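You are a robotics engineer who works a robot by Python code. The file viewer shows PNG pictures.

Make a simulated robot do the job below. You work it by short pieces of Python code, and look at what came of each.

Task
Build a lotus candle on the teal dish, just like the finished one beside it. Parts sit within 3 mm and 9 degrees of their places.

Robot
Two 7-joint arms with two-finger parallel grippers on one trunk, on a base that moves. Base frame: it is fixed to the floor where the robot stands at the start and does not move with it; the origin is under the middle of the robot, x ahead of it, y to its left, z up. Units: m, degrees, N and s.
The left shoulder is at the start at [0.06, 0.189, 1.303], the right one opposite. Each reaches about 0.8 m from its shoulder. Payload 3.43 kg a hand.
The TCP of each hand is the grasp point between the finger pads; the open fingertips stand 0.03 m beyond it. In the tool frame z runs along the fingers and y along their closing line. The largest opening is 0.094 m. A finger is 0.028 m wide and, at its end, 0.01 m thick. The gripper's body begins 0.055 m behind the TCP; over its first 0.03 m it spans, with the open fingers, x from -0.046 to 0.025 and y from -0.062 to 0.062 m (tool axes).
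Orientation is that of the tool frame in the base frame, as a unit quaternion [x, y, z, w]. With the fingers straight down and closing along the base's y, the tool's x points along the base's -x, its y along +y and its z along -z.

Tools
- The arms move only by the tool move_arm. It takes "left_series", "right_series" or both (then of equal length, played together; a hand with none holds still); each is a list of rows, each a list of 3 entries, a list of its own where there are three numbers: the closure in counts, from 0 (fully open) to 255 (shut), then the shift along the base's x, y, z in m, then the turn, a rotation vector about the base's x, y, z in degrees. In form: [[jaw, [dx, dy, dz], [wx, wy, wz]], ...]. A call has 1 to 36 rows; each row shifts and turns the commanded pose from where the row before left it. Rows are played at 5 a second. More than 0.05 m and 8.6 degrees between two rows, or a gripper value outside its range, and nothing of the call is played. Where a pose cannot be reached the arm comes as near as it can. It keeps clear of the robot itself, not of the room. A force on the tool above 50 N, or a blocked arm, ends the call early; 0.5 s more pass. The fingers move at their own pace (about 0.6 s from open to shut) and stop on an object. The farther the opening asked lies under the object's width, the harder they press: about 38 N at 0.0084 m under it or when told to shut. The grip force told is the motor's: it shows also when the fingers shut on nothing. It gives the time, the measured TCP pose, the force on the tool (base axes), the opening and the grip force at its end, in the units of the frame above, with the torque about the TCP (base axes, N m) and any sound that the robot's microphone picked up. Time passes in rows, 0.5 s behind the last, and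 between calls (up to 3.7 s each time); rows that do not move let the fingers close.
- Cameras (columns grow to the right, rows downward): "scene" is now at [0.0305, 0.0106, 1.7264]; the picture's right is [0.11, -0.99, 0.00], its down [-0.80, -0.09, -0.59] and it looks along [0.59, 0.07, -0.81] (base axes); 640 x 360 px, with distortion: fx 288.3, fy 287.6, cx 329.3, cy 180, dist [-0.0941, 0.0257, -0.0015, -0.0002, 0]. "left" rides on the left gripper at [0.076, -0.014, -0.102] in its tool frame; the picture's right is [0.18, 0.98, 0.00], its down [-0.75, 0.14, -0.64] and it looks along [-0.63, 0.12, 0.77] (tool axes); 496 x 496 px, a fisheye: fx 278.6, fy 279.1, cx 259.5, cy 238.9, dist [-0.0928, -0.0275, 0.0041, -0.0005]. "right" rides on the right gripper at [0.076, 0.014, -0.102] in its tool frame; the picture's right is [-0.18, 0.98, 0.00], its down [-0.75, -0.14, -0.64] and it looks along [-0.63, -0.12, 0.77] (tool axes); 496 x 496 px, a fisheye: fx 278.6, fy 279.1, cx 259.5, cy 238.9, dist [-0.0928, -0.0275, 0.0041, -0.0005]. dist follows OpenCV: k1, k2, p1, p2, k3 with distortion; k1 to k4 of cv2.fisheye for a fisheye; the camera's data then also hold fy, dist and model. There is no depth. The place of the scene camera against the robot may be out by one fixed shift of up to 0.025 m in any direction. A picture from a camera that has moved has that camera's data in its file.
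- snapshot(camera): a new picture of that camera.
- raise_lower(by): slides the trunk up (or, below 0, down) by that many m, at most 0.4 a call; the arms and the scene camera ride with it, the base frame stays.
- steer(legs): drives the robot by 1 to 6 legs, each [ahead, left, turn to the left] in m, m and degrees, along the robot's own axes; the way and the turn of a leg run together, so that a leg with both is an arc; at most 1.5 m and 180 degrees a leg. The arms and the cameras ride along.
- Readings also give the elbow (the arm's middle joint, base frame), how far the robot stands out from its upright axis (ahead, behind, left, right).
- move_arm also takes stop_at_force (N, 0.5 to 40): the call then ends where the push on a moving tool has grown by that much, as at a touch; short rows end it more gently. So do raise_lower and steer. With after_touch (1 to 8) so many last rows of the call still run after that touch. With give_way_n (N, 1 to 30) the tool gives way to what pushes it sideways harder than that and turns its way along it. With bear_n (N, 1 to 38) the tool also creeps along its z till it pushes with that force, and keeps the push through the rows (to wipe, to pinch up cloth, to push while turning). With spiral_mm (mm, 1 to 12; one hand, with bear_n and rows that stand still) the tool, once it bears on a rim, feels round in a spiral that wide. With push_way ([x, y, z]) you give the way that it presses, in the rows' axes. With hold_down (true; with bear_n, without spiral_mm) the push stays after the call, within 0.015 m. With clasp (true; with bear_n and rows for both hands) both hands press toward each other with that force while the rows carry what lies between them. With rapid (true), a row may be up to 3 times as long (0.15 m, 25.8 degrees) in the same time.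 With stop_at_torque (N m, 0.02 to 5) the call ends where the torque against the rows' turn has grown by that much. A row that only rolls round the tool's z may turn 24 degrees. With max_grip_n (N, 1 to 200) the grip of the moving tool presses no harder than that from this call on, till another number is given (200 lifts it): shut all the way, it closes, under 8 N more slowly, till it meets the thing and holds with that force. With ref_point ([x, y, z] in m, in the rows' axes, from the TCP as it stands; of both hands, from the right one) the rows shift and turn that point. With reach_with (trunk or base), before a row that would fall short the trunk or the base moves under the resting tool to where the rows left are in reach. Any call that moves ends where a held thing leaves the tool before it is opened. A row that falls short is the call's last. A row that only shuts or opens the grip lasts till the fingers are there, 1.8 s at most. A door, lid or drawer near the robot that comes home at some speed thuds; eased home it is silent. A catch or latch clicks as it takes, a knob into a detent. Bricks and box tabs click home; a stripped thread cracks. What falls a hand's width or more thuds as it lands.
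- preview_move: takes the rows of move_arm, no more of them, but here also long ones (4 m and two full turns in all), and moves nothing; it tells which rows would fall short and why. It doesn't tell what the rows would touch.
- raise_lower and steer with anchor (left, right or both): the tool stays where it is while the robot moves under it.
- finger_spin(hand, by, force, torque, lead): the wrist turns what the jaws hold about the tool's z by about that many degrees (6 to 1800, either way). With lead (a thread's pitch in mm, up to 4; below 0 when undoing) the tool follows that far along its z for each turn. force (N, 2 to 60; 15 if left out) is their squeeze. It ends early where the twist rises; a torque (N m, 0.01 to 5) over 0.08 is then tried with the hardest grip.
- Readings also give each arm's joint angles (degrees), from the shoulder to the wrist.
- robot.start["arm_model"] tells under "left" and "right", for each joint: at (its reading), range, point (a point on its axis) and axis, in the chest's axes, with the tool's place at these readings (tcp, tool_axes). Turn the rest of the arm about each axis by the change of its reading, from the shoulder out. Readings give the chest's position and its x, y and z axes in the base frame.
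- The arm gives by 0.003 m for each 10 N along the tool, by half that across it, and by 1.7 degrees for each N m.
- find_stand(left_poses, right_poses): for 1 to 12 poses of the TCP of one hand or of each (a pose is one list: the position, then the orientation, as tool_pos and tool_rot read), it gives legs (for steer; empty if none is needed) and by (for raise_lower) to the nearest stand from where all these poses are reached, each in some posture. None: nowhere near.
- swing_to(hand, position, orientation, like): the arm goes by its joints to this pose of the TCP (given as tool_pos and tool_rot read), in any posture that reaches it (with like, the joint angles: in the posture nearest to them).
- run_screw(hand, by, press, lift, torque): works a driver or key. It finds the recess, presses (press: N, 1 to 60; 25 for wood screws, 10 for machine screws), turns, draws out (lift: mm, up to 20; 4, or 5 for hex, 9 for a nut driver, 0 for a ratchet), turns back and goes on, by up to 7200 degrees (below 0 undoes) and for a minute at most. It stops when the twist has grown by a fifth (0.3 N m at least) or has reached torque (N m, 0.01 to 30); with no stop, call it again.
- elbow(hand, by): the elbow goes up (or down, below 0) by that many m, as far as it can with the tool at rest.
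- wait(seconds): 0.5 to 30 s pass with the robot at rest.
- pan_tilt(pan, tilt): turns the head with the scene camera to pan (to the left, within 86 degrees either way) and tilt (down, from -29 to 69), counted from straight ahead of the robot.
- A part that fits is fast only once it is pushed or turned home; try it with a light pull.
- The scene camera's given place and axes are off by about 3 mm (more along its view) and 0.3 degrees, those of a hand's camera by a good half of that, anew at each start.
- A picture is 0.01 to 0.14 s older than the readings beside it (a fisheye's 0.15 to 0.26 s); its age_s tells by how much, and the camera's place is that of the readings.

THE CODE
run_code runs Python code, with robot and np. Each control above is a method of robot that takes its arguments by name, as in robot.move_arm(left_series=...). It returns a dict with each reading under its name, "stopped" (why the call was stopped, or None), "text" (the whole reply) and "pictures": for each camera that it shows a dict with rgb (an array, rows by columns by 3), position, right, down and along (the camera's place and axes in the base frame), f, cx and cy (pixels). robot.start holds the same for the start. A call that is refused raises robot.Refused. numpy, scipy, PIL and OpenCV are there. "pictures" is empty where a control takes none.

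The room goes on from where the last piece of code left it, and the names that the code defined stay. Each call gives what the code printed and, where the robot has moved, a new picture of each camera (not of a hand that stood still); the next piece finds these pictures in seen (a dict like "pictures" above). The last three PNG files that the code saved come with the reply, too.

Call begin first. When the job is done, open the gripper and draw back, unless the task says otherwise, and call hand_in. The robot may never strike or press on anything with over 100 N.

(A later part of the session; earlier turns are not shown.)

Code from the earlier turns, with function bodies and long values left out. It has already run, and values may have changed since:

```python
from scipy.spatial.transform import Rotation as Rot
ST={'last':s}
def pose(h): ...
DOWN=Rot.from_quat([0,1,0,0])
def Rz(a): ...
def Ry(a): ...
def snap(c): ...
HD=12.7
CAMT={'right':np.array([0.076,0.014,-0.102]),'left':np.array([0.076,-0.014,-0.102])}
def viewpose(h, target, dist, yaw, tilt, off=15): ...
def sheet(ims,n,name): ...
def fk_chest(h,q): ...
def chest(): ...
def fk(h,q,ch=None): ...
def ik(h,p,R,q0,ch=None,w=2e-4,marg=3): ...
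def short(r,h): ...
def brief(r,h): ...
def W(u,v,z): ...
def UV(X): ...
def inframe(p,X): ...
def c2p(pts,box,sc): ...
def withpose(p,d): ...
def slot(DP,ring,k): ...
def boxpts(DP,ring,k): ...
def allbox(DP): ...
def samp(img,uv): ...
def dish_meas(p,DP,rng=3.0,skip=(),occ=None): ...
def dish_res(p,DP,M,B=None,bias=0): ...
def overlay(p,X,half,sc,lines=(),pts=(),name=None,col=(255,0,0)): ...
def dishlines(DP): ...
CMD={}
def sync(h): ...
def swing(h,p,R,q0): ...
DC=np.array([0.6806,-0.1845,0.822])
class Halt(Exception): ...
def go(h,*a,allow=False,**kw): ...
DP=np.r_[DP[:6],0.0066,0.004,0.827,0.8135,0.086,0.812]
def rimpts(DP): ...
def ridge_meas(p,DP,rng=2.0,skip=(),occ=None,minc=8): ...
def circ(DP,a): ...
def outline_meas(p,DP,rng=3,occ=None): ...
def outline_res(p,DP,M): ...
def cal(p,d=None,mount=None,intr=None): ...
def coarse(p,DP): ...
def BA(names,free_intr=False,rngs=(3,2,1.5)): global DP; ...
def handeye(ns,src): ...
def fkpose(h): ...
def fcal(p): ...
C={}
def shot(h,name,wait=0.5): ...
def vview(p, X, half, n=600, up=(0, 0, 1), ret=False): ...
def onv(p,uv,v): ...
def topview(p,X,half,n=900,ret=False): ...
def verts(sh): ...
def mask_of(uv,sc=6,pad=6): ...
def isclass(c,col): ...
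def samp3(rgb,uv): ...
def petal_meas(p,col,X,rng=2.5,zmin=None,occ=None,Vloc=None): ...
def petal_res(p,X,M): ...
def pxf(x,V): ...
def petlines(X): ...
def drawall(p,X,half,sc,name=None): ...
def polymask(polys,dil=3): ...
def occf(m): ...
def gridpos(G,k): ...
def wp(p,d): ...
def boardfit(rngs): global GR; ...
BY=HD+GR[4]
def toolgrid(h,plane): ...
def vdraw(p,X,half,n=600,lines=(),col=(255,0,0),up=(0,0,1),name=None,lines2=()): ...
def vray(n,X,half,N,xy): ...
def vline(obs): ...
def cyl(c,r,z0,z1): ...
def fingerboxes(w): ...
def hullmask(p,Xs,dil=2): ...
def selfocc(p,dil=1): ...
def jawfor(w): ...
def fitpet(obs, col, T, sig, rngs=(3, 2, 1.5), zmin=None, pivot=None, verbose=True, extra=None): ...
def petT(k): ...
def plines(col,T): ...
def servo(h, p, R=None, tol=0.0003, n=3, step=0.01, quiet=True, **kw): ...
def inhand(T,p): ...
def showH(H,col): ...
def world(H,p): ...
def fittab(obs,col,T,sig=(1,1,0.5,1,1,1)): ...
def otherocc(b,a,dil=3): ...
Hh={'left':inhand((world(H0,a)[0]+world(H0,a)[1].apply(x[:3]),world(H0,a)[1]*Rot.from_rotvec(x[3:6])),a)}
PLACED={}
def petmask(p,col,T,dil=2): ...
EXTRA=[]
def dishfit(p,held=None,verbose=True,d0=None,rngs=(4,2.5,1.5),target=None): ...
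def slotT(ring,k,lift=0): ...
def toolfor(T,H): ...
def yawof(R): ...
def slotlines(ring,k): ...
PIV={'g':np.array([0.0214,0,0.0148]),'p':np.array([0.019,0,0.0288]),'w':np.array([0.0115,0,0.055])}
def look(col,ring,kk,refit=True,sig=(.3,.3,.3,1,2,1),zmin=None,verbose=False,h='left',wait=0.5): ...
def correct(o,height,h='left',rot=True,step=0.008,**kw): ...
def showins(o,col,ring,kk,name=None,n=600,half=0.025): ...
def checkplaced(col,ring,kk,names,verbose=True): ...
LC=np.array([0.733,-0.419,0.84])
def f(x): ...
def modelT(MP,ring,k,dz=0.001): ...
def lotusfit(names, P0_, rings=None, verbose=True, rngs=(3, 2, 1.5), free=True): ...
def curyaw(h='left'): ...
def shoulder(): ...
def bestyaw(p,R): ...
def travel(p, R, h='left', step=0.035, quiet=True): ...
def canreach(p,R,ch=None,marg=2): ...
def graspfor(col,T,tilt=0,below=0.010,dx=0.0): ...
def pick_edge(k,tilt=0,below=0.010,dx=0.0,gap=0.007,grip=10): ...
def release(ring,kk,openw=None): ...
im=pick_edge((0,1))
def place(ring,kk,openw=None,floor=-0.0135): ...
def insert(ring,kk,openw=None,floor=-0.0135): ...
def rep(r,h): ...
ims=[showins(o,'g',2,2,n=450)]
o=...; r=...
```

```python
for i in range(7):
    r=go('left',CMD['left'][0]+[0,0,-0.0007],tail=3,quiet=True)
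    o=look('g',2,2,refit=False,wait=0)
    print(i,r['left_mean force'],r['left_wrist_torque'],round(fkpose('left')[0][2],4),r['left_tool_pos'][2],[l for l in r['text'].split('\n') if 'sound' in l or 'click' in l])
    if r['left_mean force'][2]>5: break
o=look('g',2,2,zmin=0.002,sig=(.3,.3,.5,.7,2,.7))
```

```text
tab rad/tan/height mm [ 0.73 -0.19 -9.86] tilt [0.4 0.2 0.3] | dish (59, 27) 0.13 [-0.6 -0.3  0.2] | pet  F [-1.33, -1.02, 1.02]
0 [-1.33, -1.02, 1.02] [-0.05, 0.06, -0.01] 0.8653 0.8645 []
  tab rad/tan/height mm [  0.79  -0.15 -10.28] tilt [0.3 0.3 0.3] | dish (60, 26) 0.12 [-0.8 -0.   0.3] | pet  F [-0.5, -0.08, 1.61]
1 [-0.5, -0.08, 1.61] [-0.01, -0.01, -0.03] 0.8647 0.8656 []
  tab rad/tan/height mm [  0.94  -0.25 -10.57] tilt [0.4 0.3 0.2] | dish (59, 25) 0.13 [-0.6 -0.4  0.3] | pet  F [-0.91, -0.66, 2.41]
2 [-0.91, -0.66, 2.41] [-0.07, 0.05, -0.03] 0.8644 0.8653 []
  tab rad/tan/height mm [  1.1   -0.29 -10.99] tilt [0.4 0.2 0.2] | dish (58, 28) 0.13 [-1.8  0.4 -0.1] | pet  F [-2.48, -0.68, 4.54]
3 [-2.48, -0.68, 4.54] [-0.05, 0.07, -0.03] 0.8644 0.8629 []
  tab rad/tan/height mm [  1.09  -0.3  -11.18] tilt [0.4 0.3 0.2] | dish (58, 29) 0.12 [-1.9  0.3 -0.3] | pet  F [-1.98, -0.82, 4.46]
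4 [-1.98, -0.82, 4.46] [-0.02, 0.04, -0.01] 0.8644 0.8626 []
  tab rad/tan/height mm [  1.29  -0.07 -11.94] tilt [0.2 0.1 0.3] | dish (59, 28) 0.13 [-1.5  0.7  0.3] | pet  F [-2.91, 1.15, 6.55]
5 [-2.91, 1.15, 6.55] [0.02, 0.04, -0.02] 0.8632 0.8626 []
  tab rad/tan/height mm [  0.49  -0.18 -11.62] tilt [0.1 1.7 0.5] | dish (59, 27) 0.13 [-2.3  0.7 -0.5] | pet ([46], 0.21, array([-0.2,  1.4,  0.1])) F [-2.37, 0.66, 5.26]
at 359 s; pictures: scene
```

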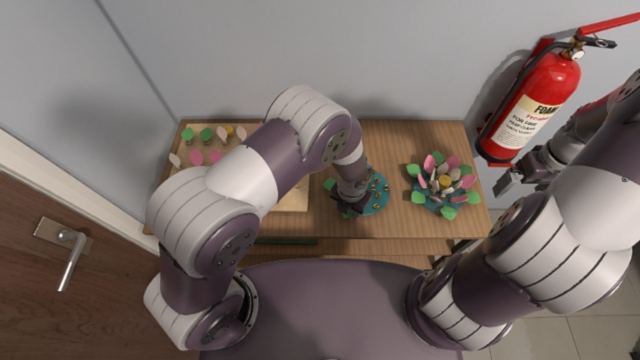

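```python
go('left',CMD['left'][0]+[0,0,0.003],tail=2)
ims=release(2,2)
travel(W(0.62,0.1,0.98),Rz(BY)*DOWN)
# low views from the front right for the dish; from the front left for the model
cands=[(DC+[0,0.03,0.01],75,42,26,0.25),(DC+[-0.03,0.03,0.01],45,42,26,0.25),(LC+[-0.03,0.03,-0.01],-45,42,26,0.29),(LC+[-0.03,0.03,-0.01],-75,42,26,0.29)]
for tg,yaw,tilt,off,dist in cands:
    p,R=viewpose('right',tg,dist,HD+yaw,tilt,off); qq,e1,e2=ik('right',p,R,[10,20,50,80,60*np.sign(yaw),40,-100*np.sign(yaw)]); print(UV(p+R.apply([0,0,.03])),UV(p+R.apply(CAMT['right'])),np.round(qq),round(e1,4),round(e2,2))
```

```text
left t 359.8 uvz [ 0.5394 -0.2806  0.8639] F [-0.2, -1.2, -1.4] w 0.0447 gf 9.7 q [ -40   32   45   85   -4   17 -167]   
  placed g 2 2 offset mm [ 0.39 -0.09  2.9 ] tilt [-0.3 -0.6 -0.1] [91, 92] 0.19
[ 0.6022 -0.3822  0.8781] [ 0.5512 -0.5185  0.9254] [  20.   18.   70.   73.   66.   47. -154.] 0.0 0.0
[ 0.5357 -0.3508  0.8781] [ 0.4234 -0.4432  0.9254] [  14.  -13.   92.   95.  112.   38. -169.] 0.0045 2.45
[ 0.5194 -0.4407  0.8911] [ 0.4269 -0.3284  0.9383] [-30. -15.  92.  97. -96.  41. 169.] 0.0017 1.07
[ 0.5769 -0.4127  0.8911] [ 0.5529 -0.2692  0.9383] [-29.  16.  67.  78. -59.  49. 156.] 0.0 0.0
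at 371 s; pictures: scene, left
```

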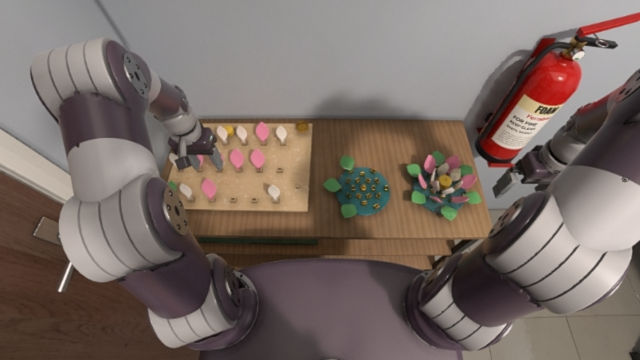

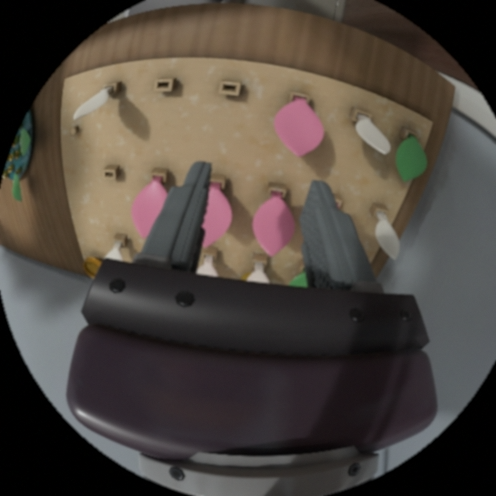

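```python
def survey(tag,views=((0,0,35,0.26),(80,10,32,0.26),(-70,0,35,0.26),(-140,0,30,0.25)),tg=None):
    tg=DC+[0,0,0.015] if tg is None else tg
    go('right',W(0.55,-0.42,1.03),Rz(HD)*DOWN,quiet=True); ns=[]
    for i,(yaw,tilt,off,dist) in enumerate(views):
        p,R=viewpose('right',tg,dist,HD+yaw,tilt,off)
        if abs(yaw-(yawof(CMD['right'][1])-HD))>100: go('right',(p+CMD['right'][0])/2+[0,0,0.02],Rz((HD+yaw+yawof(CMD['right'][1]))/2)*DOWN,quiet=True)
        go('right',p,R,quiet=True); shot('right',tag+str(i)); ns.append(tag+str(i))
    go('right',W(0.58,-0.40,1.03),Rz(HD+views[-1][0]/2)*DOWN,quiet=True); go('right',W(0.50,-0.66,1.05),Rz(HD)*DOWN,quiet=True)
    return ns
ns=survey('S')
Q=[dishfit(C[n],rngs=(5,3,2,1.5)) for n in ns]
for kk in range(3):
    T,info=fitpet([(q,selfocc(q)) for q in Q],'g',slotT(2,kk,0.002),[1,1,3,3,3,3],zmin=0.004); PLACED[2,kk]=('g',T)
sheet([overlay(q,DC,115,3,sum([plines(*PLACED[k]) for k in PLACED],[])+dishlines(DP)[::5],col=(255,0,0)) for q in Q],2,'a.png')
```

```text
dish (71, 36) med 0.11 d [-0.71  0.39  0.13] [-0.02  0.04  0.07]
  dish (71, 34) med 0.13 d [-0.93  0.73  0.27] [-0.04  0.04  0.07]
  dish (71, 28) med 0.10 d [-0.17  0.54  0.6 ] [-0.03  0.   -0.  ]
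  dish (68, 11) med 0.13 d [-0.22  0.64  0.69] [-0.02  0.02  0.02]
  fit [27, 95, 9, 88] med 0.20 d mm [ 0.83  0.53 -0.73] deg [ 0.7 -0.1 -0.3] sd [0.09 0.23 0.16] [0.4 0.4 0.5]
  fit [12, 52, 97, 89] med 0.23 d mm [0.56 0.35 0.92] deg [ 1.   1.  -0.5] sd [0.09 0.22 0.15] [0.3 0.4 0.4]
  fit [94, 32, 81, 36] med 0.21 d mm [ 0.43 -0.38  0.74] deg [-1.3  1.2  0.5] sd [0.08 0.21 0.18] [0.3 0.4 0.4]
at 393 s; pictures: scene, a.png
```

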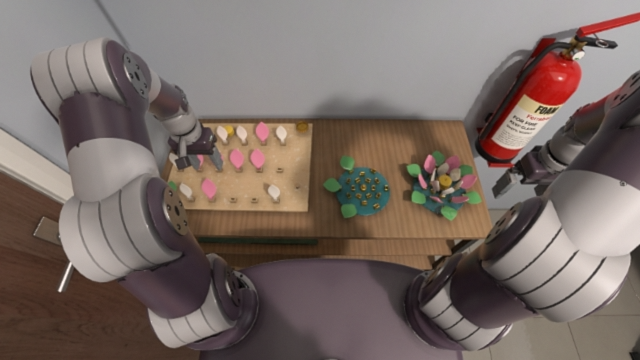

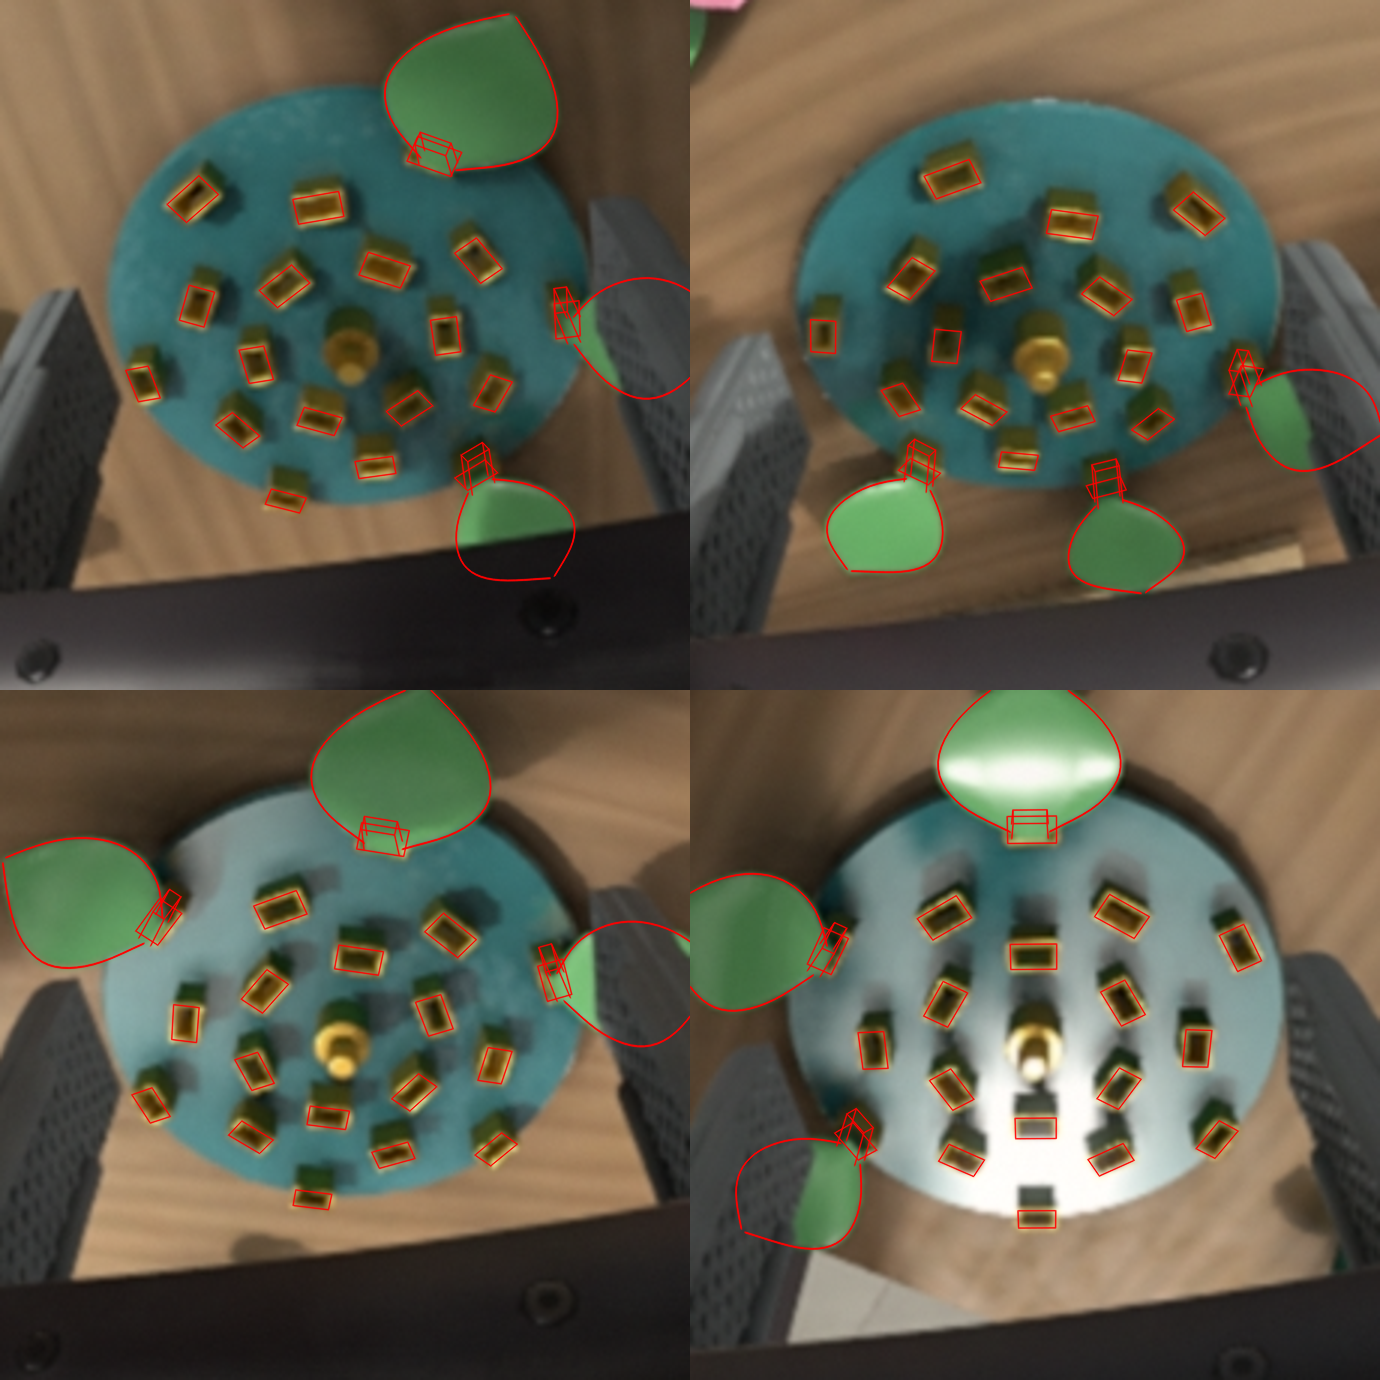

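```python
def insert(ring,kk,openw=None,floor=-0.0135):
    col=ST['held']; h='left'; ims=[]; sg=(.2,.2,.15,.7,2,.7)
    for it in range(4):
        o=look(col,ring,kk,refit=False)
        if o['q']['nfit'][0]<15 or o['q']['med']>0.25: raise Halt('poor dish fit')
        if np.abs(o['e'][:2]).max()<0.0005 and np.abs(o['rv']).max()<1.5: break
        correct(o,0.0028)
    ims.append(showins(o,col,ring,kk,n=450))
    for it in range(2):
        r=correct(o,-0.0055,rot=False,step=0.0012,stop_at_force=3.5,allow=True)
        o2=look(col,ring,kk,zmin=-0.004,sig=sg)
        if o2['e'][2]<-0.004: break
        if np.abs(o2['rv']).max()>4 or o2['e'][2]>-0.001 or it==1:
            ims.append(showins(o2,col,ring,kk,n=450)); sheet(ims,2,'a.png'); raise Halt('entry not clean')
        o=look(col,ring,kk,refit=False,wait=0)
    o=o2
    lat=-0.5*o['S'][1].apply([o['e'][0]-0.0004,o['e'][1],0])
    r=go(h,CMD[h][0]+lat+[0,0,floor-o['e'][2]],step=0.001,stop_at_force=3.5,allow=True,quiet=True)
    o=look(col,ring,kk,zmin=0.002,sig=sg); ims.append(showins(o,col,ring,kk,n=450))
    if o['e'][2]>-0.009 or np.abs(o['rv']).max()>6: sheet(ims,2,'a.png'); raise Halt('not deep enough')
    return ims+release(ring,kk,openw)
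im=pick_edge((0,5)); sheet([im]+place(2,3),4,'a.png')
```

```text
fit [96] med 0.10 d mm [-0.51 -1.14 -0.31] deg [ 0.1  0.3 -0.1] sd [0.15 0.2  0.31] [0.5 0.4 0.5]
  to go (tool axes, mm) [ 0.69  0.24 14.88] [94] 0.13
  to go (tool axes, mm) [ 0.11 -0.47 -0.19] [66] 0.2
  to go (tool axes, mm) [-0.14  0.34  0.08] [77] 0.12
  grip 0.0445 9.3 [0.27, 0.08, 0.07]
  fit [69] med 0.17 d mm [-0.45 -0.37 -0.39] deg [ 0.7 -0.4  0.3] sd [0.13 0.09 0.24] [0.5 0.5 0.3]
  widest point in tool [ 0.33 -0.15 21.38] tab bottom [21.46  0.28 50.92] turn [ 1.1 -0.6  0.3]
  tab rad/tan/height mm [ 2.82  2.93 30.41] tilt [-0.5 -0.   0.4] | dish (62, 36) 0.13 [-0.8 -1.  -0.2] | pet ([59], 0.24, array([-0.3,  0.2,  0.7])) F [-0.22, -0.2, -0.21]
  tab rad/tan/height mm [-1.34 -0.05  8.93] tilt [ 0.1  0.1 -0.1] | dish (57, 35) 0.12 [-1.2 -0.9 -0.2] | pet  F [-0.56, -0.25, 0.11]
  tab rad/tan/height mm [ 0.43 -0.52  3.16] tilt [ 0.1  0.1 -0.1] | dish (59, 33) 0.12 [-1.3 -0.8 -0.3] | pet  F [-0.36, -0.25, -0.15]
  tab rad/tan/height mm [0.11 0.59 2.25] tilt [ 0.1  0.1 -0.2] | dish (62, 34) 0.12 [-1.1 -1.  -0.4] | pet  F [-0.01, 0.01, -0.23]
  tab rad/tan/height mm [-0.11 -0.04  3.11] tilt [ 0.   0.1 -0.2] | dish (59, 33) 0.14 [-0.4 -1.2  0.1] | pet  F [0.12, 0.01, -0.02]
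  tab rad/tan/height mm [-1.78 -0.84 -4.33] tilt [-0.8  4.4 -0.5] | dish (57, 29) 0.13 [-1.1 -0.9 -0.4] | pet ([41], 0.21, array([-0.9,  4.3, -0.3])) F [0.39, -0.39, 0.42]
left t 424.0 uvz [ 0.5403 -0.3756  0.8627] F [2.0, 1.0, 0.5] w 0.0445 gf 9.7 q [ -50   45   34   71   -1   31 -101] STOP stopped in row 10 (left hand): the force on the tool changed by as muc  
  tab rad/tan/height mm [ -1.31  -0.49 -10.01] tilt [0.2 4.9 0.4] | dish (57, 28) 0.13 [-0.6 -0.8 -0.8] | pet ([31], 0.21, array([0.1, 4.8, 0.5])) F [1.22, -0.44, 0.03]
  placed g 2 3 offset mm [-0.52  0.06  5.14] tilt [-0.4  5.5 -1.3] [82, 85] 0.14
at 430 s; pictures: scene, left, a.png
```

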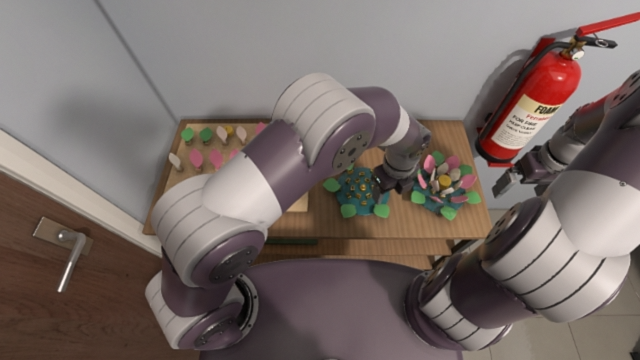

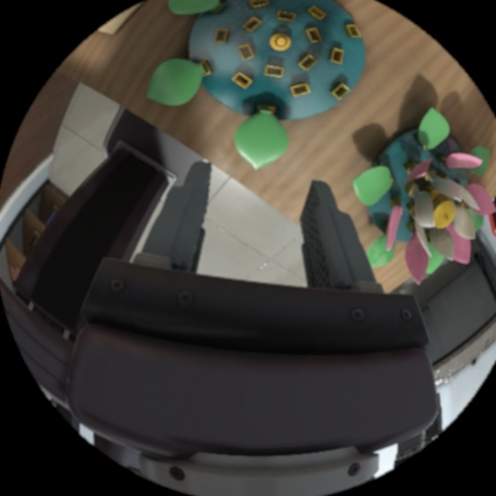

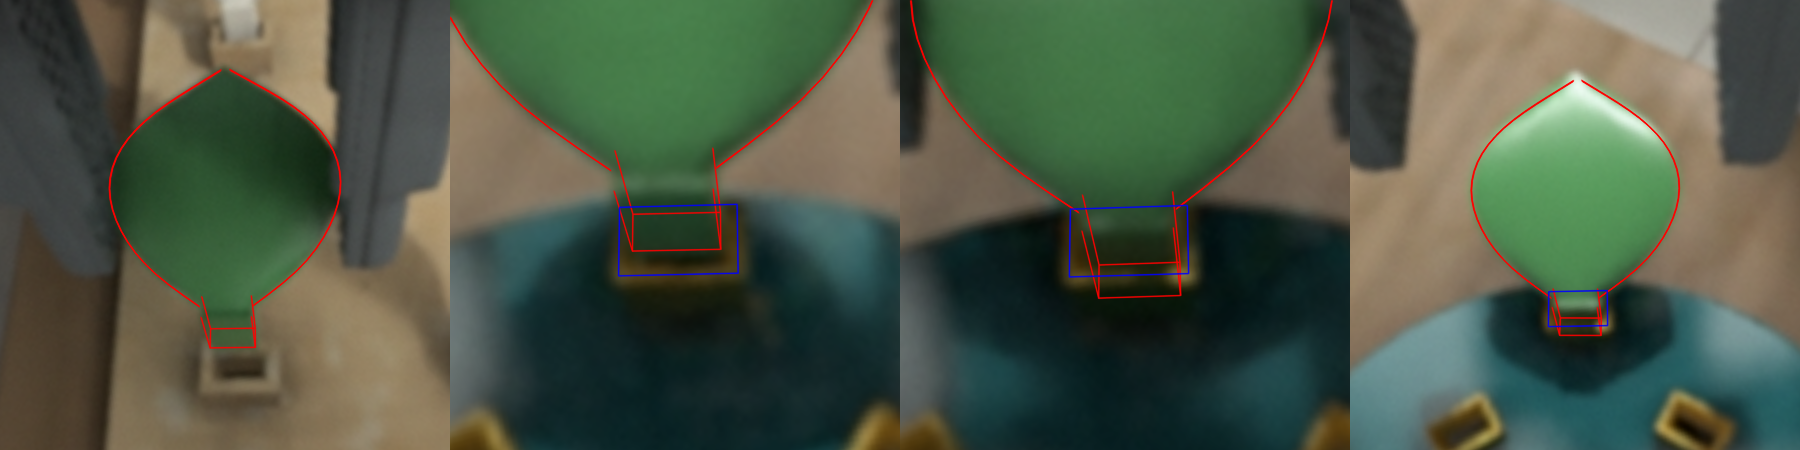

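```python
cp,cR=chest(); print(UV(cp))
def chs(dv=0,du=0,z=None): return (cp+W(du,dv,0)+[0,0,(z-cp[2]) if z else 0],cR)
for k,kk in (((2,4),4),((2,5),5)):
    for tilt in (0,10,15,20,25):
        T=(petT(k)[0],Rz(BY)); gp,gR=graspfor('g',T,tilt); H=(gR.inv().apply(T[0]-gp),gR.inv()*T[1]); p,R=toolfor(slotT(2,kk,0.002),H)
        print(k,tilt,[(dv,all(canreach(gp+[0,0,z],gR,chs(dv))[0] for z in (0,0.09))) for dv in (0,0.08,0.16)],canreach(gp,gR,chs(0.08))[1],'slot',[canreach(p+[0,0,z],R) for z in (0,0.1)])
```

```text
[ 0.1943 -0.2314  1.1748]
(2, 4) 0 [(0, False), (0.08, False), (0.16, False)] [ 16  89 -12  46   0  53 -16] slot [(np.True_, array([-46,  67,  12,  55,   0,  46, -44])), (np.True_, array([-46,  57,   5,  65,   0,  53, -44]))]
(2, 4) 10 [(0, False), (0.08, True), (0.16, True)] [ 17  77   6  44   4  44 -20] slot [(np.True_, array([-43,  60,  18,  62,  13,  34, -58])), (np.True_, array([-43,  48,  16,  68,  11,  42, -55]))]
(2, 4) 15 [(0, True), (0.08, True), (0.16, True)] [ 17  71  11  50   9  34 -25] slot [(np.True_, array([-41,  57,  23,  62,  24,  30, -69])), (np.True_, array([-41,  45,  19,  70,  19,  37, -63]))]
(2, 4) 20 [(0, True), (0.08, True), (0.16, True)] [ 18  66  17  54  15  25 -32] slot [(np.True_, array([-39,  53,  32,  59,  35,  28, -81])), (np.True_, array([-39,  41,  24,  71,  29,  34, -73]))]
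(2, 4) 25 [(0, True), (0.08, True), (0.16, True)] [ 19  60  27  52  26  19 -43] slot [(np.True_, array([-38,  48,  43,  53,  46,  28, -92])), (np.True_, array([-38,  37,  32,  69,  39,  32, -84]))]
(2, 5) 0 [(0, False), (0.08, False), (0.16, False)] [ 22  91 -12  42   0  53 -22] slot [(np.True_, array([-37,  84,  -9,  53,   0,  53,   6])), (np.False_, array([-37,  69, -12,  67,   0,  53,   6]))]
(2, 5) 10 [(0, False), (0.08, False), (0.16, True)] [ 23  92 -10  36   5  53 -26] slot [(np.True_, array([-37,  65,  14,  57,  -2,  34,   9])), (np.True_, array([-37,  53,  13,  63,  -2,  42,   8]))]
(2, 5) 15 [(0, False), (0.08, True), (0.16, True)] [ 24  80   5  41   9  42 -31] slot [(np.True_, array([-37,  61,  18,  61,  -4,  25,  11])), (np.True_, array([-37,  48,  17,  68,  -3,  33,  10]))]
(2, 5) 20 [(0, True), (0.08, True), (0.16, True)] [ 25  74  11  46  16  32 -38] slot [(np.True_, array([-38,  57,  23,  64,  -9,  16,  16])), (np.True_, array([-38,  44,  20,  72,  -6,  24,  13]))]
(2, 5) 25 [(0, True), (0.08, True), (0.16, True)] [ 26  68  18  48  26  25 -48] slot [(np.True_, array([-38,  50,  36,  60, -19,  10,  26])), (np.True_, array([-38,  40,  25,  75, -12,  16,  19]))]
at 430 s; pictures: none, as the robot has not moved
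```

```python
im=pick_edge((2,4),tilt=15,gap=0.0065); im.save('a.png')
```

```text
fit [93] med 0.12 d mm [-1.19 -0.83  0.79] deg [ 0.1 -0.1 -0.4] sd [0.21 0.21 0.31] [0.4 0.4 0.5]
  to go (tool axes, mm) [ 4.39  0.25 12.95] [83] 0.15
  to go (tool axes, mm) [-0.11  0.24  0.59] [63] 0.13
  grip 0.0447 9.9 [-0.37, 0.17, -0.16]
  fit [64] med 0.14 d mm [-0.46 -0.57 -0.08] deg [ 0.4 -2.1 -0.3] sd [0.2  0.09 0.25] [0.4 0.4 0.3]
  widest point in tool [ 0.37 -0.28 21.46] tab bottom [27.77  0.21 45.3 ] turn [ 0.4 12.8 -0.7]
at 446 s; pictures: scene, left, a.png
```

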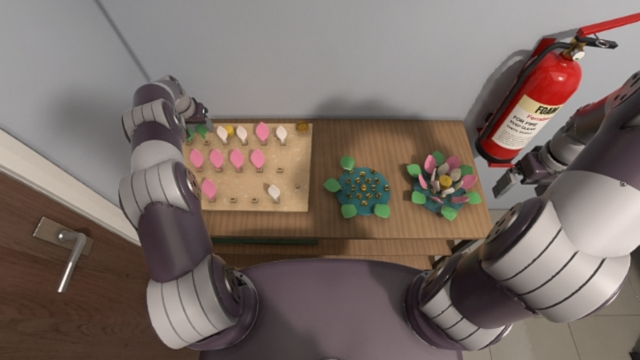

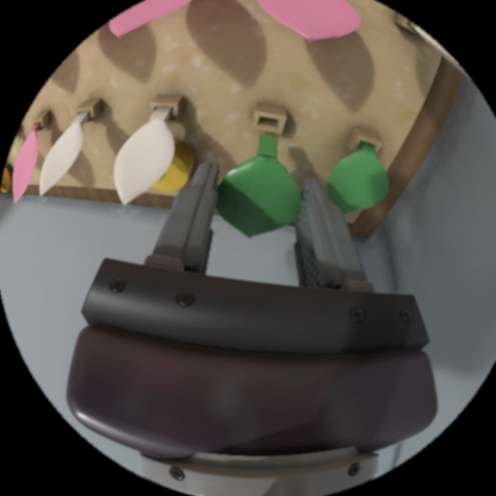

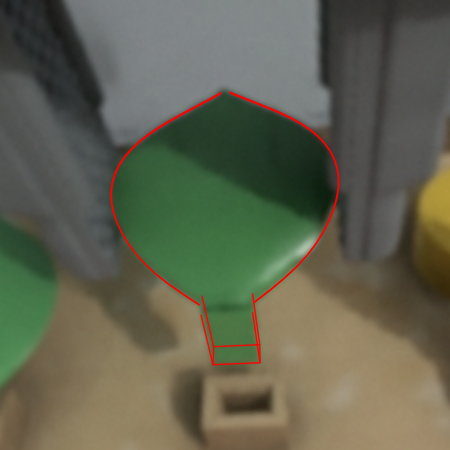

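```python
def slotT(ring,k,lift=0):
    c,er,et,ang=slot(DP,ring,k); return c+[0,0,lift],Rz(ang)
PITCH=-1.0
def correct(o,height,h='left',rot=True,step=0.008,**kw):
    S=o['S']; q=o['q']
    dR=(S[1]*Ry(PITCH)*o['T'][1].inv()) if rot else Rot.identity()
    if np.degrees(dR.magnitude())<0.6: dR=Rot.identity()
    tgt=S[0]+[0,0,height]; newfp=tgt-dR.apply(o['tb']-q['fp'])
    return go(h,CMD[h][0]+newfp-q['fp'],dR*CMD[h][1],step=step,quiet=True,**kw)
def insert(ring,kk,openw=None,floor=-0.0135):
    col=ST['held']; h='left'; ims=[]; sg=(.2,.2,.15,.7,1.5,.7)
    for it in range(4):
        o=look(col,ring,kk,refit=False)
        if o['q']['nfit'][0]<15 or o['q']['med']>0.25: raise Halt('poor dish fit')
        if np.abs(o['e'][:2]).max()<0.0005 and np.abs(o['rv']-[0,PITCH,0]).max()<1.2: break
        correct(o,0.0028)
    ims.append(showins(o,col,ring,kk,n=450))
    for it in range(2):
        r=correct(o,-0.0055,rot=False,step=0.0012,stop_at_force=3.5,allow=True)
        o2=look(col,ring,kk,zmin=-0.004,sig=sg)
        if o2['e'][2]<-0.004: break
        if np.abs(o2['rv']).max()>5 or o2['e'][2]>-0.001 or it==1:
            ims.append(showins(o2,col,ring,kk,n=450)); sheet(ims,2,'a.png'); raise Halt('entry not clean')
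        o=look(col,ring,kk,refit=False,wait=0)
    o=look(col,ring,kk,refit=False,wait=0)
    lat=-0.6*o['S'][1].apply([o['e'][0],o['e'][1],0])
    r=go(h,CMD[h][0]+lat+[0,0,floor-o['e'][2]],step=0.001,stop_at_force=3.5,allow=True,quiet=True)
    o=look(col,ring,kk,zmin=0.002,sig=sg); ims.append(showins(o,col,ring,kk,n=450))
    if o['e'][2]>-0.009 or np.abs(o['rv']).max()>6: sheet(ims,2,'a.png'); raise Halt('not deep enough')
    return ims+release(ring,kk,openw)
sheet(place(2,5),3,'a.png')
```

```text
tab rad/tan/height mm [ 0.47  0.17 30.18] tilt [-0.1  0.8  0.3] | dish (54, 36) 0.09 [-0.5 -0.3  0.4] | pet ([58], 0.15, array([0. , 0.9, 0.2])) F [-0.33, 0.26, 0.02]
  tab rad/tan/height mm [-0.61 -0.42  8.69] tilt [ 0.2 -0.8 -0.2] | dish (52, 37) 0.09 [-0.4 -0.4  0.7] | pet  F [-0.01, -0.12, -0.03]
  tab rad/tan/height mm [0.22 0.21 3.  ] tilt [ 0.2 -0.7 -0.2] | dish (52, 36) 0.10 [-0.3 -0.7  0.9] | pet  F [0.23, 0.23, -0.2]
  tab rad/tan/height mm [-0.18 -0.52 -5.37] tilt [-0.6 -0.   0.2] | dish (50, 37) 0.08 [-0.7 -0.1  0.1] | pet ([49], 0.19, array([-0.8,  0.8,  0.5])) F [0.15, -0.02, -0.23]
  tab rad/tan/height mm [ 0.11 -0.08 -5.76] tilt [ 0.2 -0.8 -0.3] | dish (51, 36) 0.09 [-0.7 -0.1  0.1] | pet  F [0.15, -0.02, -0.23]
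left t 461.6 uvz [ 0.6981 -0.3734  0.8647] F [-1.1, -0.4, 0.3] w 0.0447 gf 10.5 q [-37  59  24  56  -3  27  10] STOP stopped in row 8 (left hand): the force on the tool changed by as much  
  tab rad/tan/height mm [-0.14 -0.18 -9.94] tilt [-0.3  2.  -0.2] | dish (50, 34) 0.12 [-0.6 -0.3  0.2] | pet ([40], 0.16, array([-0.5,  2.9,  0. ])) F [0.47, 0.68, 0.56]
  placed g 2 5 offset mm [0.02 0.11 5.01] tilt [-0.5  1.9 -0.6] [82, 92] 0.15
at 467 s; pictures: scene, left, a.png
```

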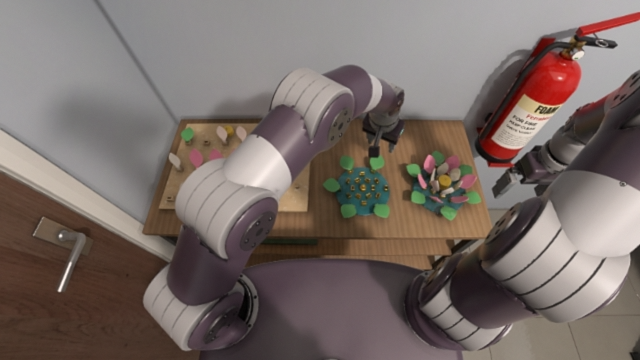

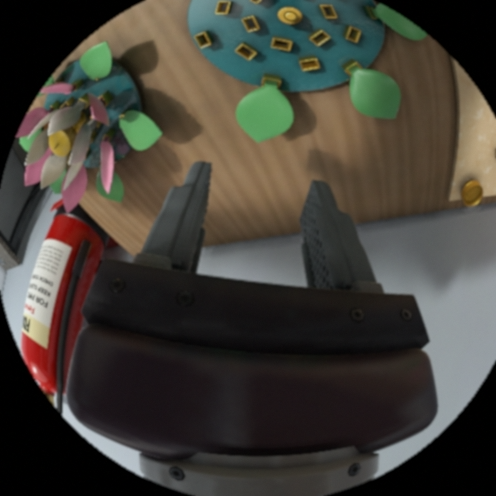

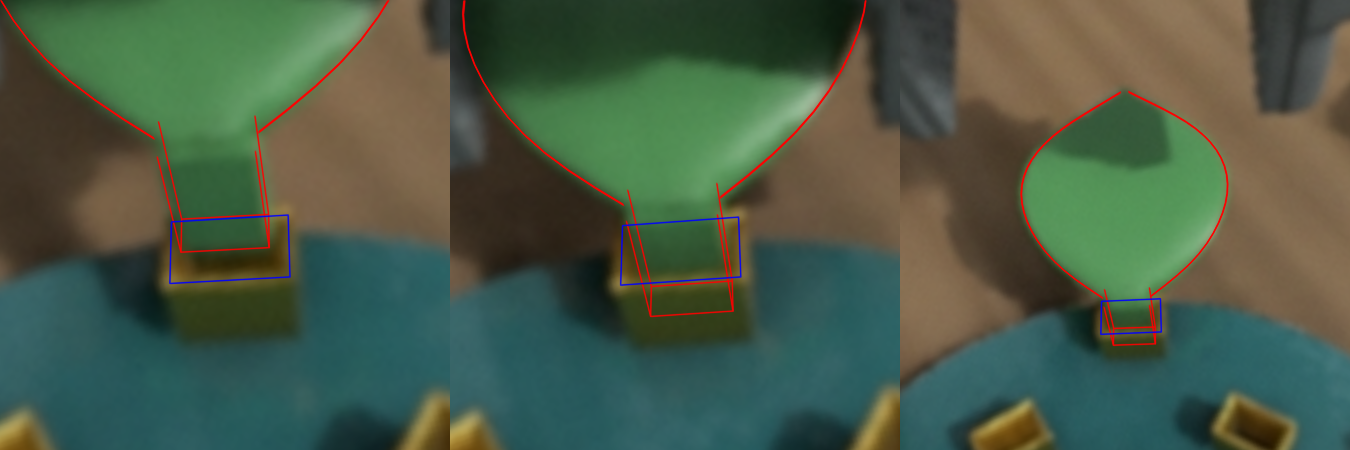

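```python
im=pick_edge((2,5),tilt=20,gap=0.007); sheet([im]+place(2,4),4,'a.png')
```

```text
fit [88] med 0.09 d mm [ 0.81 -1.12 -0.1 ] deg [-0.2  0.2 -0.6] sd [0.22 0.21 0.3 ] [0.4 0.3 0.5]
  to go (tool axes, mm) [ 6.05 -0.01 12.79] [77] 0.17
  to go (tool axes, mm) [-0.59  0.33  0.67] [64] 0.18
  grip 0.0448 9.8 [0.88, -0.34, 0.64]
  fit [61] med 0.21 d mm [-0.68 -0.05 -0.14] deg [-0.  -2.4 -0.9] sd [0.24 0.09 0.25] [0.3 0.4 0.3]
  widest point in tool [ 0.12  0.18 21.64] tab bottom [29.56  0.52 42.91] turn [-0.5 18.  -1.3]
  tab rad/tan/height mm [-0.57 -1.34 26.64] tilt [ 0.2 -2.1  0.4] | dish (47, 26) 0.12 [-0.3 -1.1  0.4] | pet ([59], 0.25, array([ 0.4, -1.9,  0. ])) F [0.23, 0.04, -0.44]
  tab rad/tan/height mm [0.47 0.01 8.58] tilt [ 0.  -0.9 -0.1] | dish (46, 29) 0.15 [-0.  -0.9  0.1] | pet  F [0.16, 0.25, -0.03]
  tab rad/tan/height mm [0.37 0.43 3.08] tilt [-0.  -0.9 -0. ] | dish (45, 25) 0.13 [ 0.1 -1.6  0.3] | pet  F [0.01, -0.19, -0.02]
left t 496.5 uvz [ 0.6215 -0.417   0.8729] F [0.1, 0.2, 0.1] w 0.0448 gf 10.0 q [-40  53  26  63  28  28 -72] STOP stopped in row 8 (left hand): the force on the tool changed by as much  
  tab rad/tan/height mm [ 0.91  0.43 -2.47] tilt [-0.1 -1.8  0.1] | dish (43, 22) 0.15 [ 0.5 -1.2  0.1] | pet ([45], 0.19, array([-0.1, -0.8,  0.2])) F [0.03, -1.09, 0.42]
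  tab rad/tan/height mm [ 0.51  0.48 -2.18] tilt [ 0.  -1.  -0.1] | dish (42, 22) 0.16 [ 0.5 -1.2  0.1] | pet  F [0.03, -1.09, 0.42]
left t 498.1 uvz [ 0.6203 -0.4161  0.8725] F [0.8, -1.1, 0.2] w 0.0448 gf 10.4 q [-40  53  26  63  28  28 -72] STOP stopped in row 3 (left hand): the force on the tool changed by as much  
  tab rad/tan/height mm [ 1.08  0.47 -2.65] tilt [ 0.1 -2.3  0.1] | dish (42, 26) 0.14 [ 0.2 -2.2  0.2] | pet ([44], 0.13, array([ 0.1, -1.3,  0.2])) F [0.16, -0.85, 0.77]
Traceback (most recent call last):
  File "code59", line 1, in <module>
    im=pick_edge((2,5),tilt=20,gap=0.007); sheet([im]+place(2,4),4,'a.png')
                                                      ~~~~~^^^^^
  File "code50", line 16, in place
    return insert(ring,kk,openw,floor)
  File "code58", line 23, in insert
    ims.append(showins(o2,col,ring,kk,n=450)); sheet(ims,2,'a.png'); raise Halt('entry not clean')
                                                                     ^^^^^^^^^^^^^^^^^^^^^^^^^^^^^
Halt: entry not clean
at 499 s; pictures: scene, left, a.png
```

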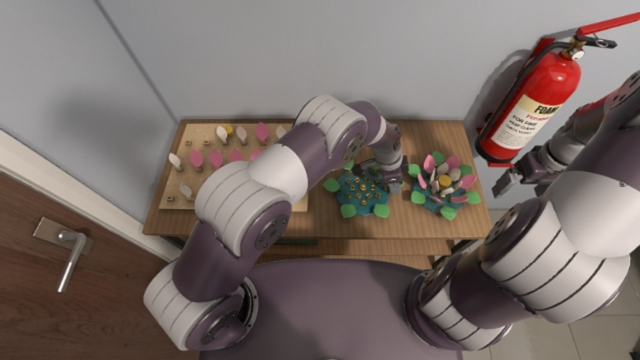

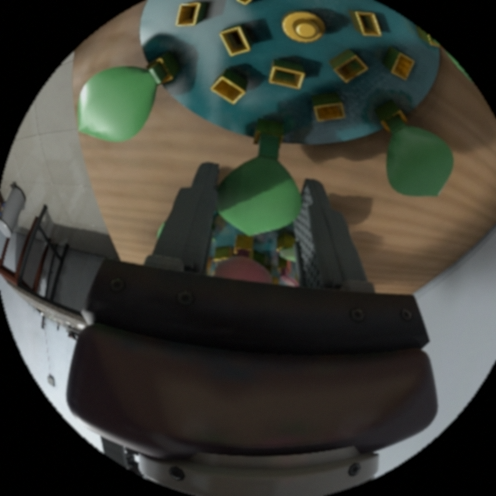

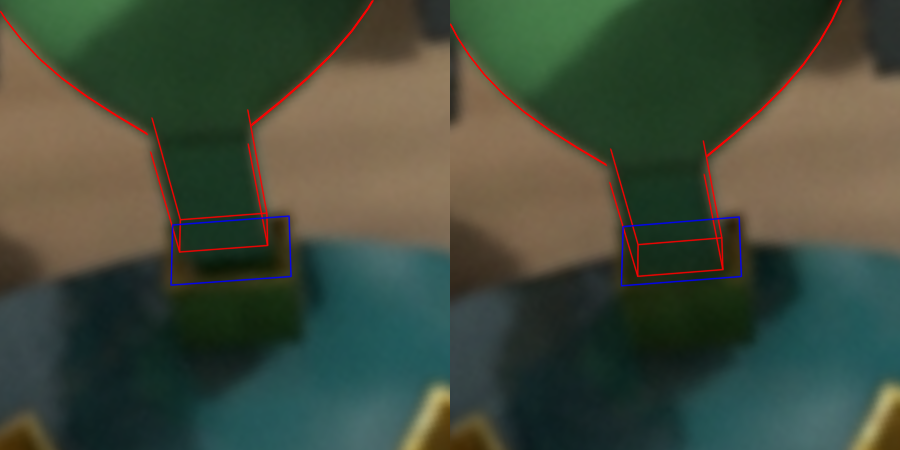

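```python
def meanF(r,h='left'): return np.array(r[h+'_mean force'])
def feel_down(col,ring,kk,target,dz=0.0008,fmax=5,gain=0.00035,nmax=20,h='left'):
    S=slotT(ring,kk); lat=np.zeros(3); o=look(col,ring,kk,refit=False); z0=o['e'][2]; zf0=fkpose(h)[0][2]; F=np.zeros(3)
    for i in range(nmax):
        d=-dz if F[2]<2.0 else (-dz/3 if F[2]<fmax-1 else 0)
        r=go(h,CMD[h][0]+lat+[0,0,d],tail=3,quiet=True); F=meanF(r); Fs=S[1].inv().apply(F); z=z0+fkpose(h)[0][2]-zf0
        print('   F rad/tan/up',np.round(Fs,1),'depth %.1f'%(z*1000))
        fl=F*[1,1,0]; n=np.linalg.norm(fl); lat=fl/n*min(0.0005,gain*(n-0.2)) if n>0.55 else np.zeros(3)
        if z<target or F[2]>fmax: break
    return z,F
z,F=feel_down('g',2,4,-0.006,nmax=12)
o=look('g',2,4,zmin=-0.003,sig=(.2,.2,.15,.7,1.5,.7)); showins(o,'g',2,4,'a.png',450)
```

```text
tab rad/tan/height mm [-0.02  0.42 -2.  ] tilt [-0.  -1.  -0.1] | dish (42, 25) 0.14 [ 0.5 -1.9  0.5] | pet  F [0.31, -1.94, 1.51]
   F rad/tan/up [1.6 0.2 2.2] depth -1.8
   F rad/tan/up [ 0.1 -0.1  0.1] depth -3.4
   F rad/tan/up [0.2 0.  0.4] depth -4.6
   F rad/tan/up [-0.1  0.   0. ] depth -5.0
   F rad/tan/up [ 0.1 -0.1  0.3] depth -5.0
   F rad/tan/up [ 0.1  0.  -0.2] depth -6.1
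  tab rad/tan/height mm [ 1.82 -0.01 -7.2 ] tilt [-0.1 -2.7 -0. ] | dish (42, 21) 0.14 [ 0.1 -1.2  0. ] | pet ([45], 0.18, array([-0. , -1.8,  0.1])) F [-0.12, -0.03, -0.21]
at 505 s; pictures: scene, left, a.png
```

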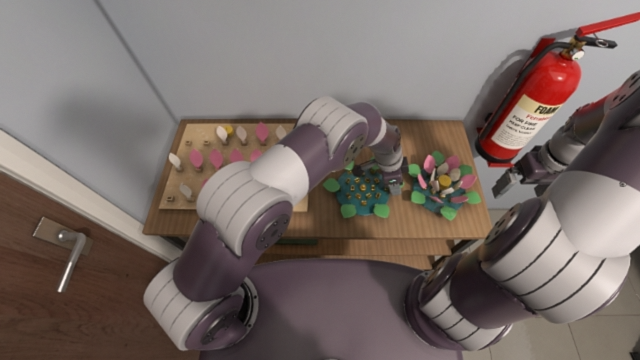

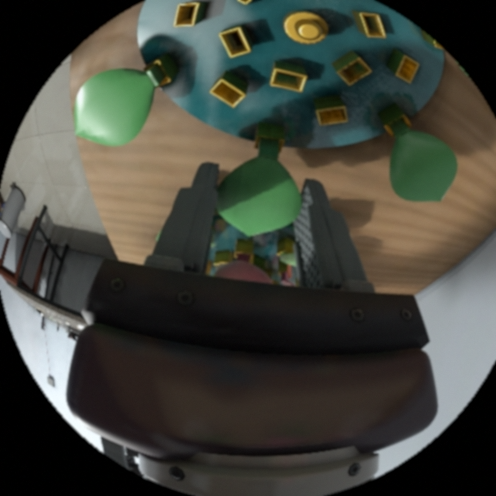

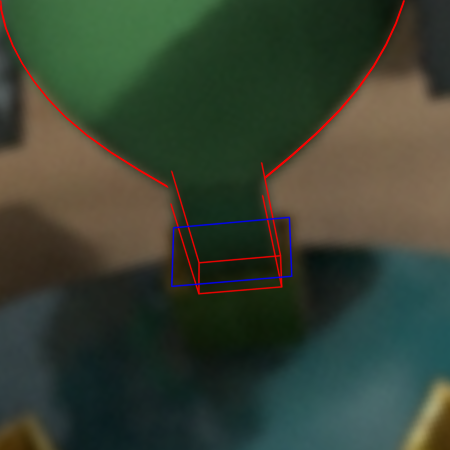

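```python
z,F=feel_down('g',2,4,-0.0145,nmax=18,fmax=5)
o=look('g',2,4,zmin=0.002,sig=(.2,.2,.15,.7,1.5,.7)); showins(o,'g',2,4,'a.png',450)
```

```text
tab rad/tan/height mm [ 0.81  0.02 -6.61] tilt [-0.  -1.  -0.1] | dish (43, 21) 0.15 [ 0.1 -1.2  0. ] | pet  F [-0.34, 0.16, -0.24]
   F rad/tan/up [-0.  -0.7 -0.1] depth -8.7
   F rad/tan/up [ 0.1 -0.3 -0.2] depth -8.5
   F rad/tan/up [-0.1  0.1  0.2] depth -9.4
   F rad/tan/up [ 0.2  0.3 -0.2] depth -9.8
   F rad/tan/up [ 0.2 -0.4  0.1] depth -11.0
   F rad/tan/up [0.3 0.1 0.2] depth -11.4
   F rad/tan/up [ 0.4  0.5 -0.2] depth -12.8
   F rad/tan/up [ 0.2  0.4 -0.2] depth -12.8
   F rad/tan/up [ 0.8 -0.7  1.4] depth -13.5
   F rad/tan/up [ 1.5 -0.3  2.7] depth -14.2
   F rad/tan/up [ 1.2 -0.2  2.6] depth -13.5
   F rad/tan/up [-1.   2.2  2. ] depth -14.7
  tab rad/tan/height mm [  1.6    0.2  -14.39] tilt [-0.  -0.8  0.1] | dish (43, 23) 0.17 [ 0.1 -1.9  0.3] | pet ([39], 0.2, array([-0.2,  0.1,  0.3])) F [2.01, 1.59, 2.53]
at 517 s; pictures: scene, left, a.png
```

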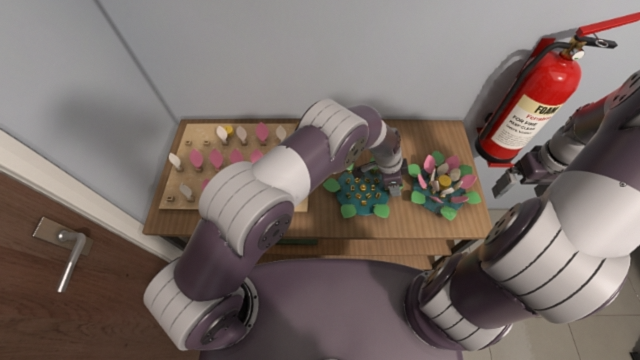

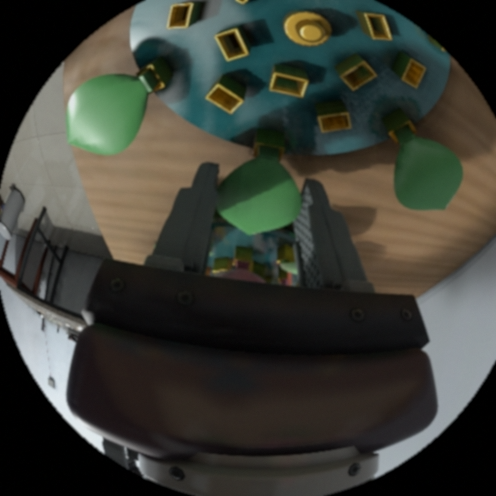

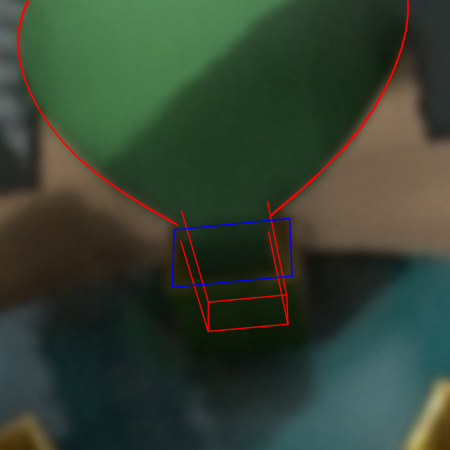

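```python
go('left',CMD['left'][0]+[0,0,0.001],tail=1,quiet=True)
ims=release(2,4)
travel(W(0.62,0.1,0.98),Rz(BY)*DOWN)
def report(ns,keys=None,draw='a.png'):
    Q=[dishfit(C[n],rngs=(5,3,2,1.5),verbose=False) for n in ns]; print([(q['nfit'],round(q['med'],2),np.round(UV(q['d'][:3])*1000,1)) for q in Q])
    for key in sorted(keys or PLACED):
        col=PLACED[key][0]; obs=[]
        for q in Q:
            occ=selfocc(q); dme=np.linalg.norm(PLACED[key][1][0]+PLACED[key][1][1].apply(PIV[col])-q['position'])
            for k2,(c2,T2) in PLACED.items():
                if k2!=key and (c2==col or np.linalg.norm(T2[0]+T2[1].apply(PIV[c2])-q['position'])<dme): occ=occ|petmask(q,c2,T2,1)
            if EXTRA and np.linalg.norm(DC+[0,0,0.04]-q['position'])<dme: occ=occ|hullmask(q,EXTRA,1)
            obs.append((q,occ))
        T,info=fitpet(obs,col,slotT(*key,0.002),[1,1,3,3,3,3],zmin=0.004,verbose=False); PLACED[key]=(col,T); S=slotT(*key)
        print(key,col,'offset mm',np.round(S[1].inv().apply(T[0]-S[0])*1000,1),'tilt',np.round((S[1].inv()*T[1]).as_rotvec(degrees=True),1),info['n'],round(info['med'],2))
    if draw: sheet([overlay(q,DC+[0,0,0.015],125,3,sum([plines(*PLACED[k]) for k in PLACED],[]),col=(255,0,0)) for q in Q[:4]],2,draw)
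    return Q
ns=survey('S',views=((0,0,28,0.28),(80,10,25,0.28),(-70,0,28,0.28),(-140,0,25,0.27))); Q=report(ns)
```

```text
placed g 2 4 offset mm [ 0.49 -0.07  1.63] tilt [-0.1 -1.3 -0.6] [90, 94] 0.2
[((62, 40), np.float64(0.07), array([-0.1, -0.2,  0.8])), ((56, 33), np.float64(0.12), array([-0.3, -1.3,  1.2])), ((66, 32), np.float64(0.11), array([-0.4, -0.4,  1. ])), ((55, 13), np.float64(0.14), array([ 0.9, -0.2,  1. ]))]
(2, 0) g offset mm [0.9 0.5 1.3] tilt [-0.  -0.1 -0.5] [96, 95, 60, 84] 0.18
(2, 1) g offset mm [ 0.6 -0.2  1.8] tilt [0.1 0.7 0.5] [54, 88, 96, 90] 0.21
(2, 2) g offset mm [ 0.5 -0.3  1.7] tilt [-0.5  0.5  0.5] [94, 28, 92, 42] 0.19
(2, 3) g offset mm [ 0.6 -0.4  2.3] tilt [-0.3  0.7 -0.2] [93, 92, 32, 55] 0.22
(2, 4) g offset mm [0.6 0.2 2.1] tilt [ 1.6  0.6 -0.2] [48, 99, 90, 59] 0.2
(2, 5) g offset mm [0.9 0.1 3.4] tilt [-0.6  0.5 -0.2] [96, 91, 91, 89] 0.15
at 550 s; pictures: scene, left, a.png
```

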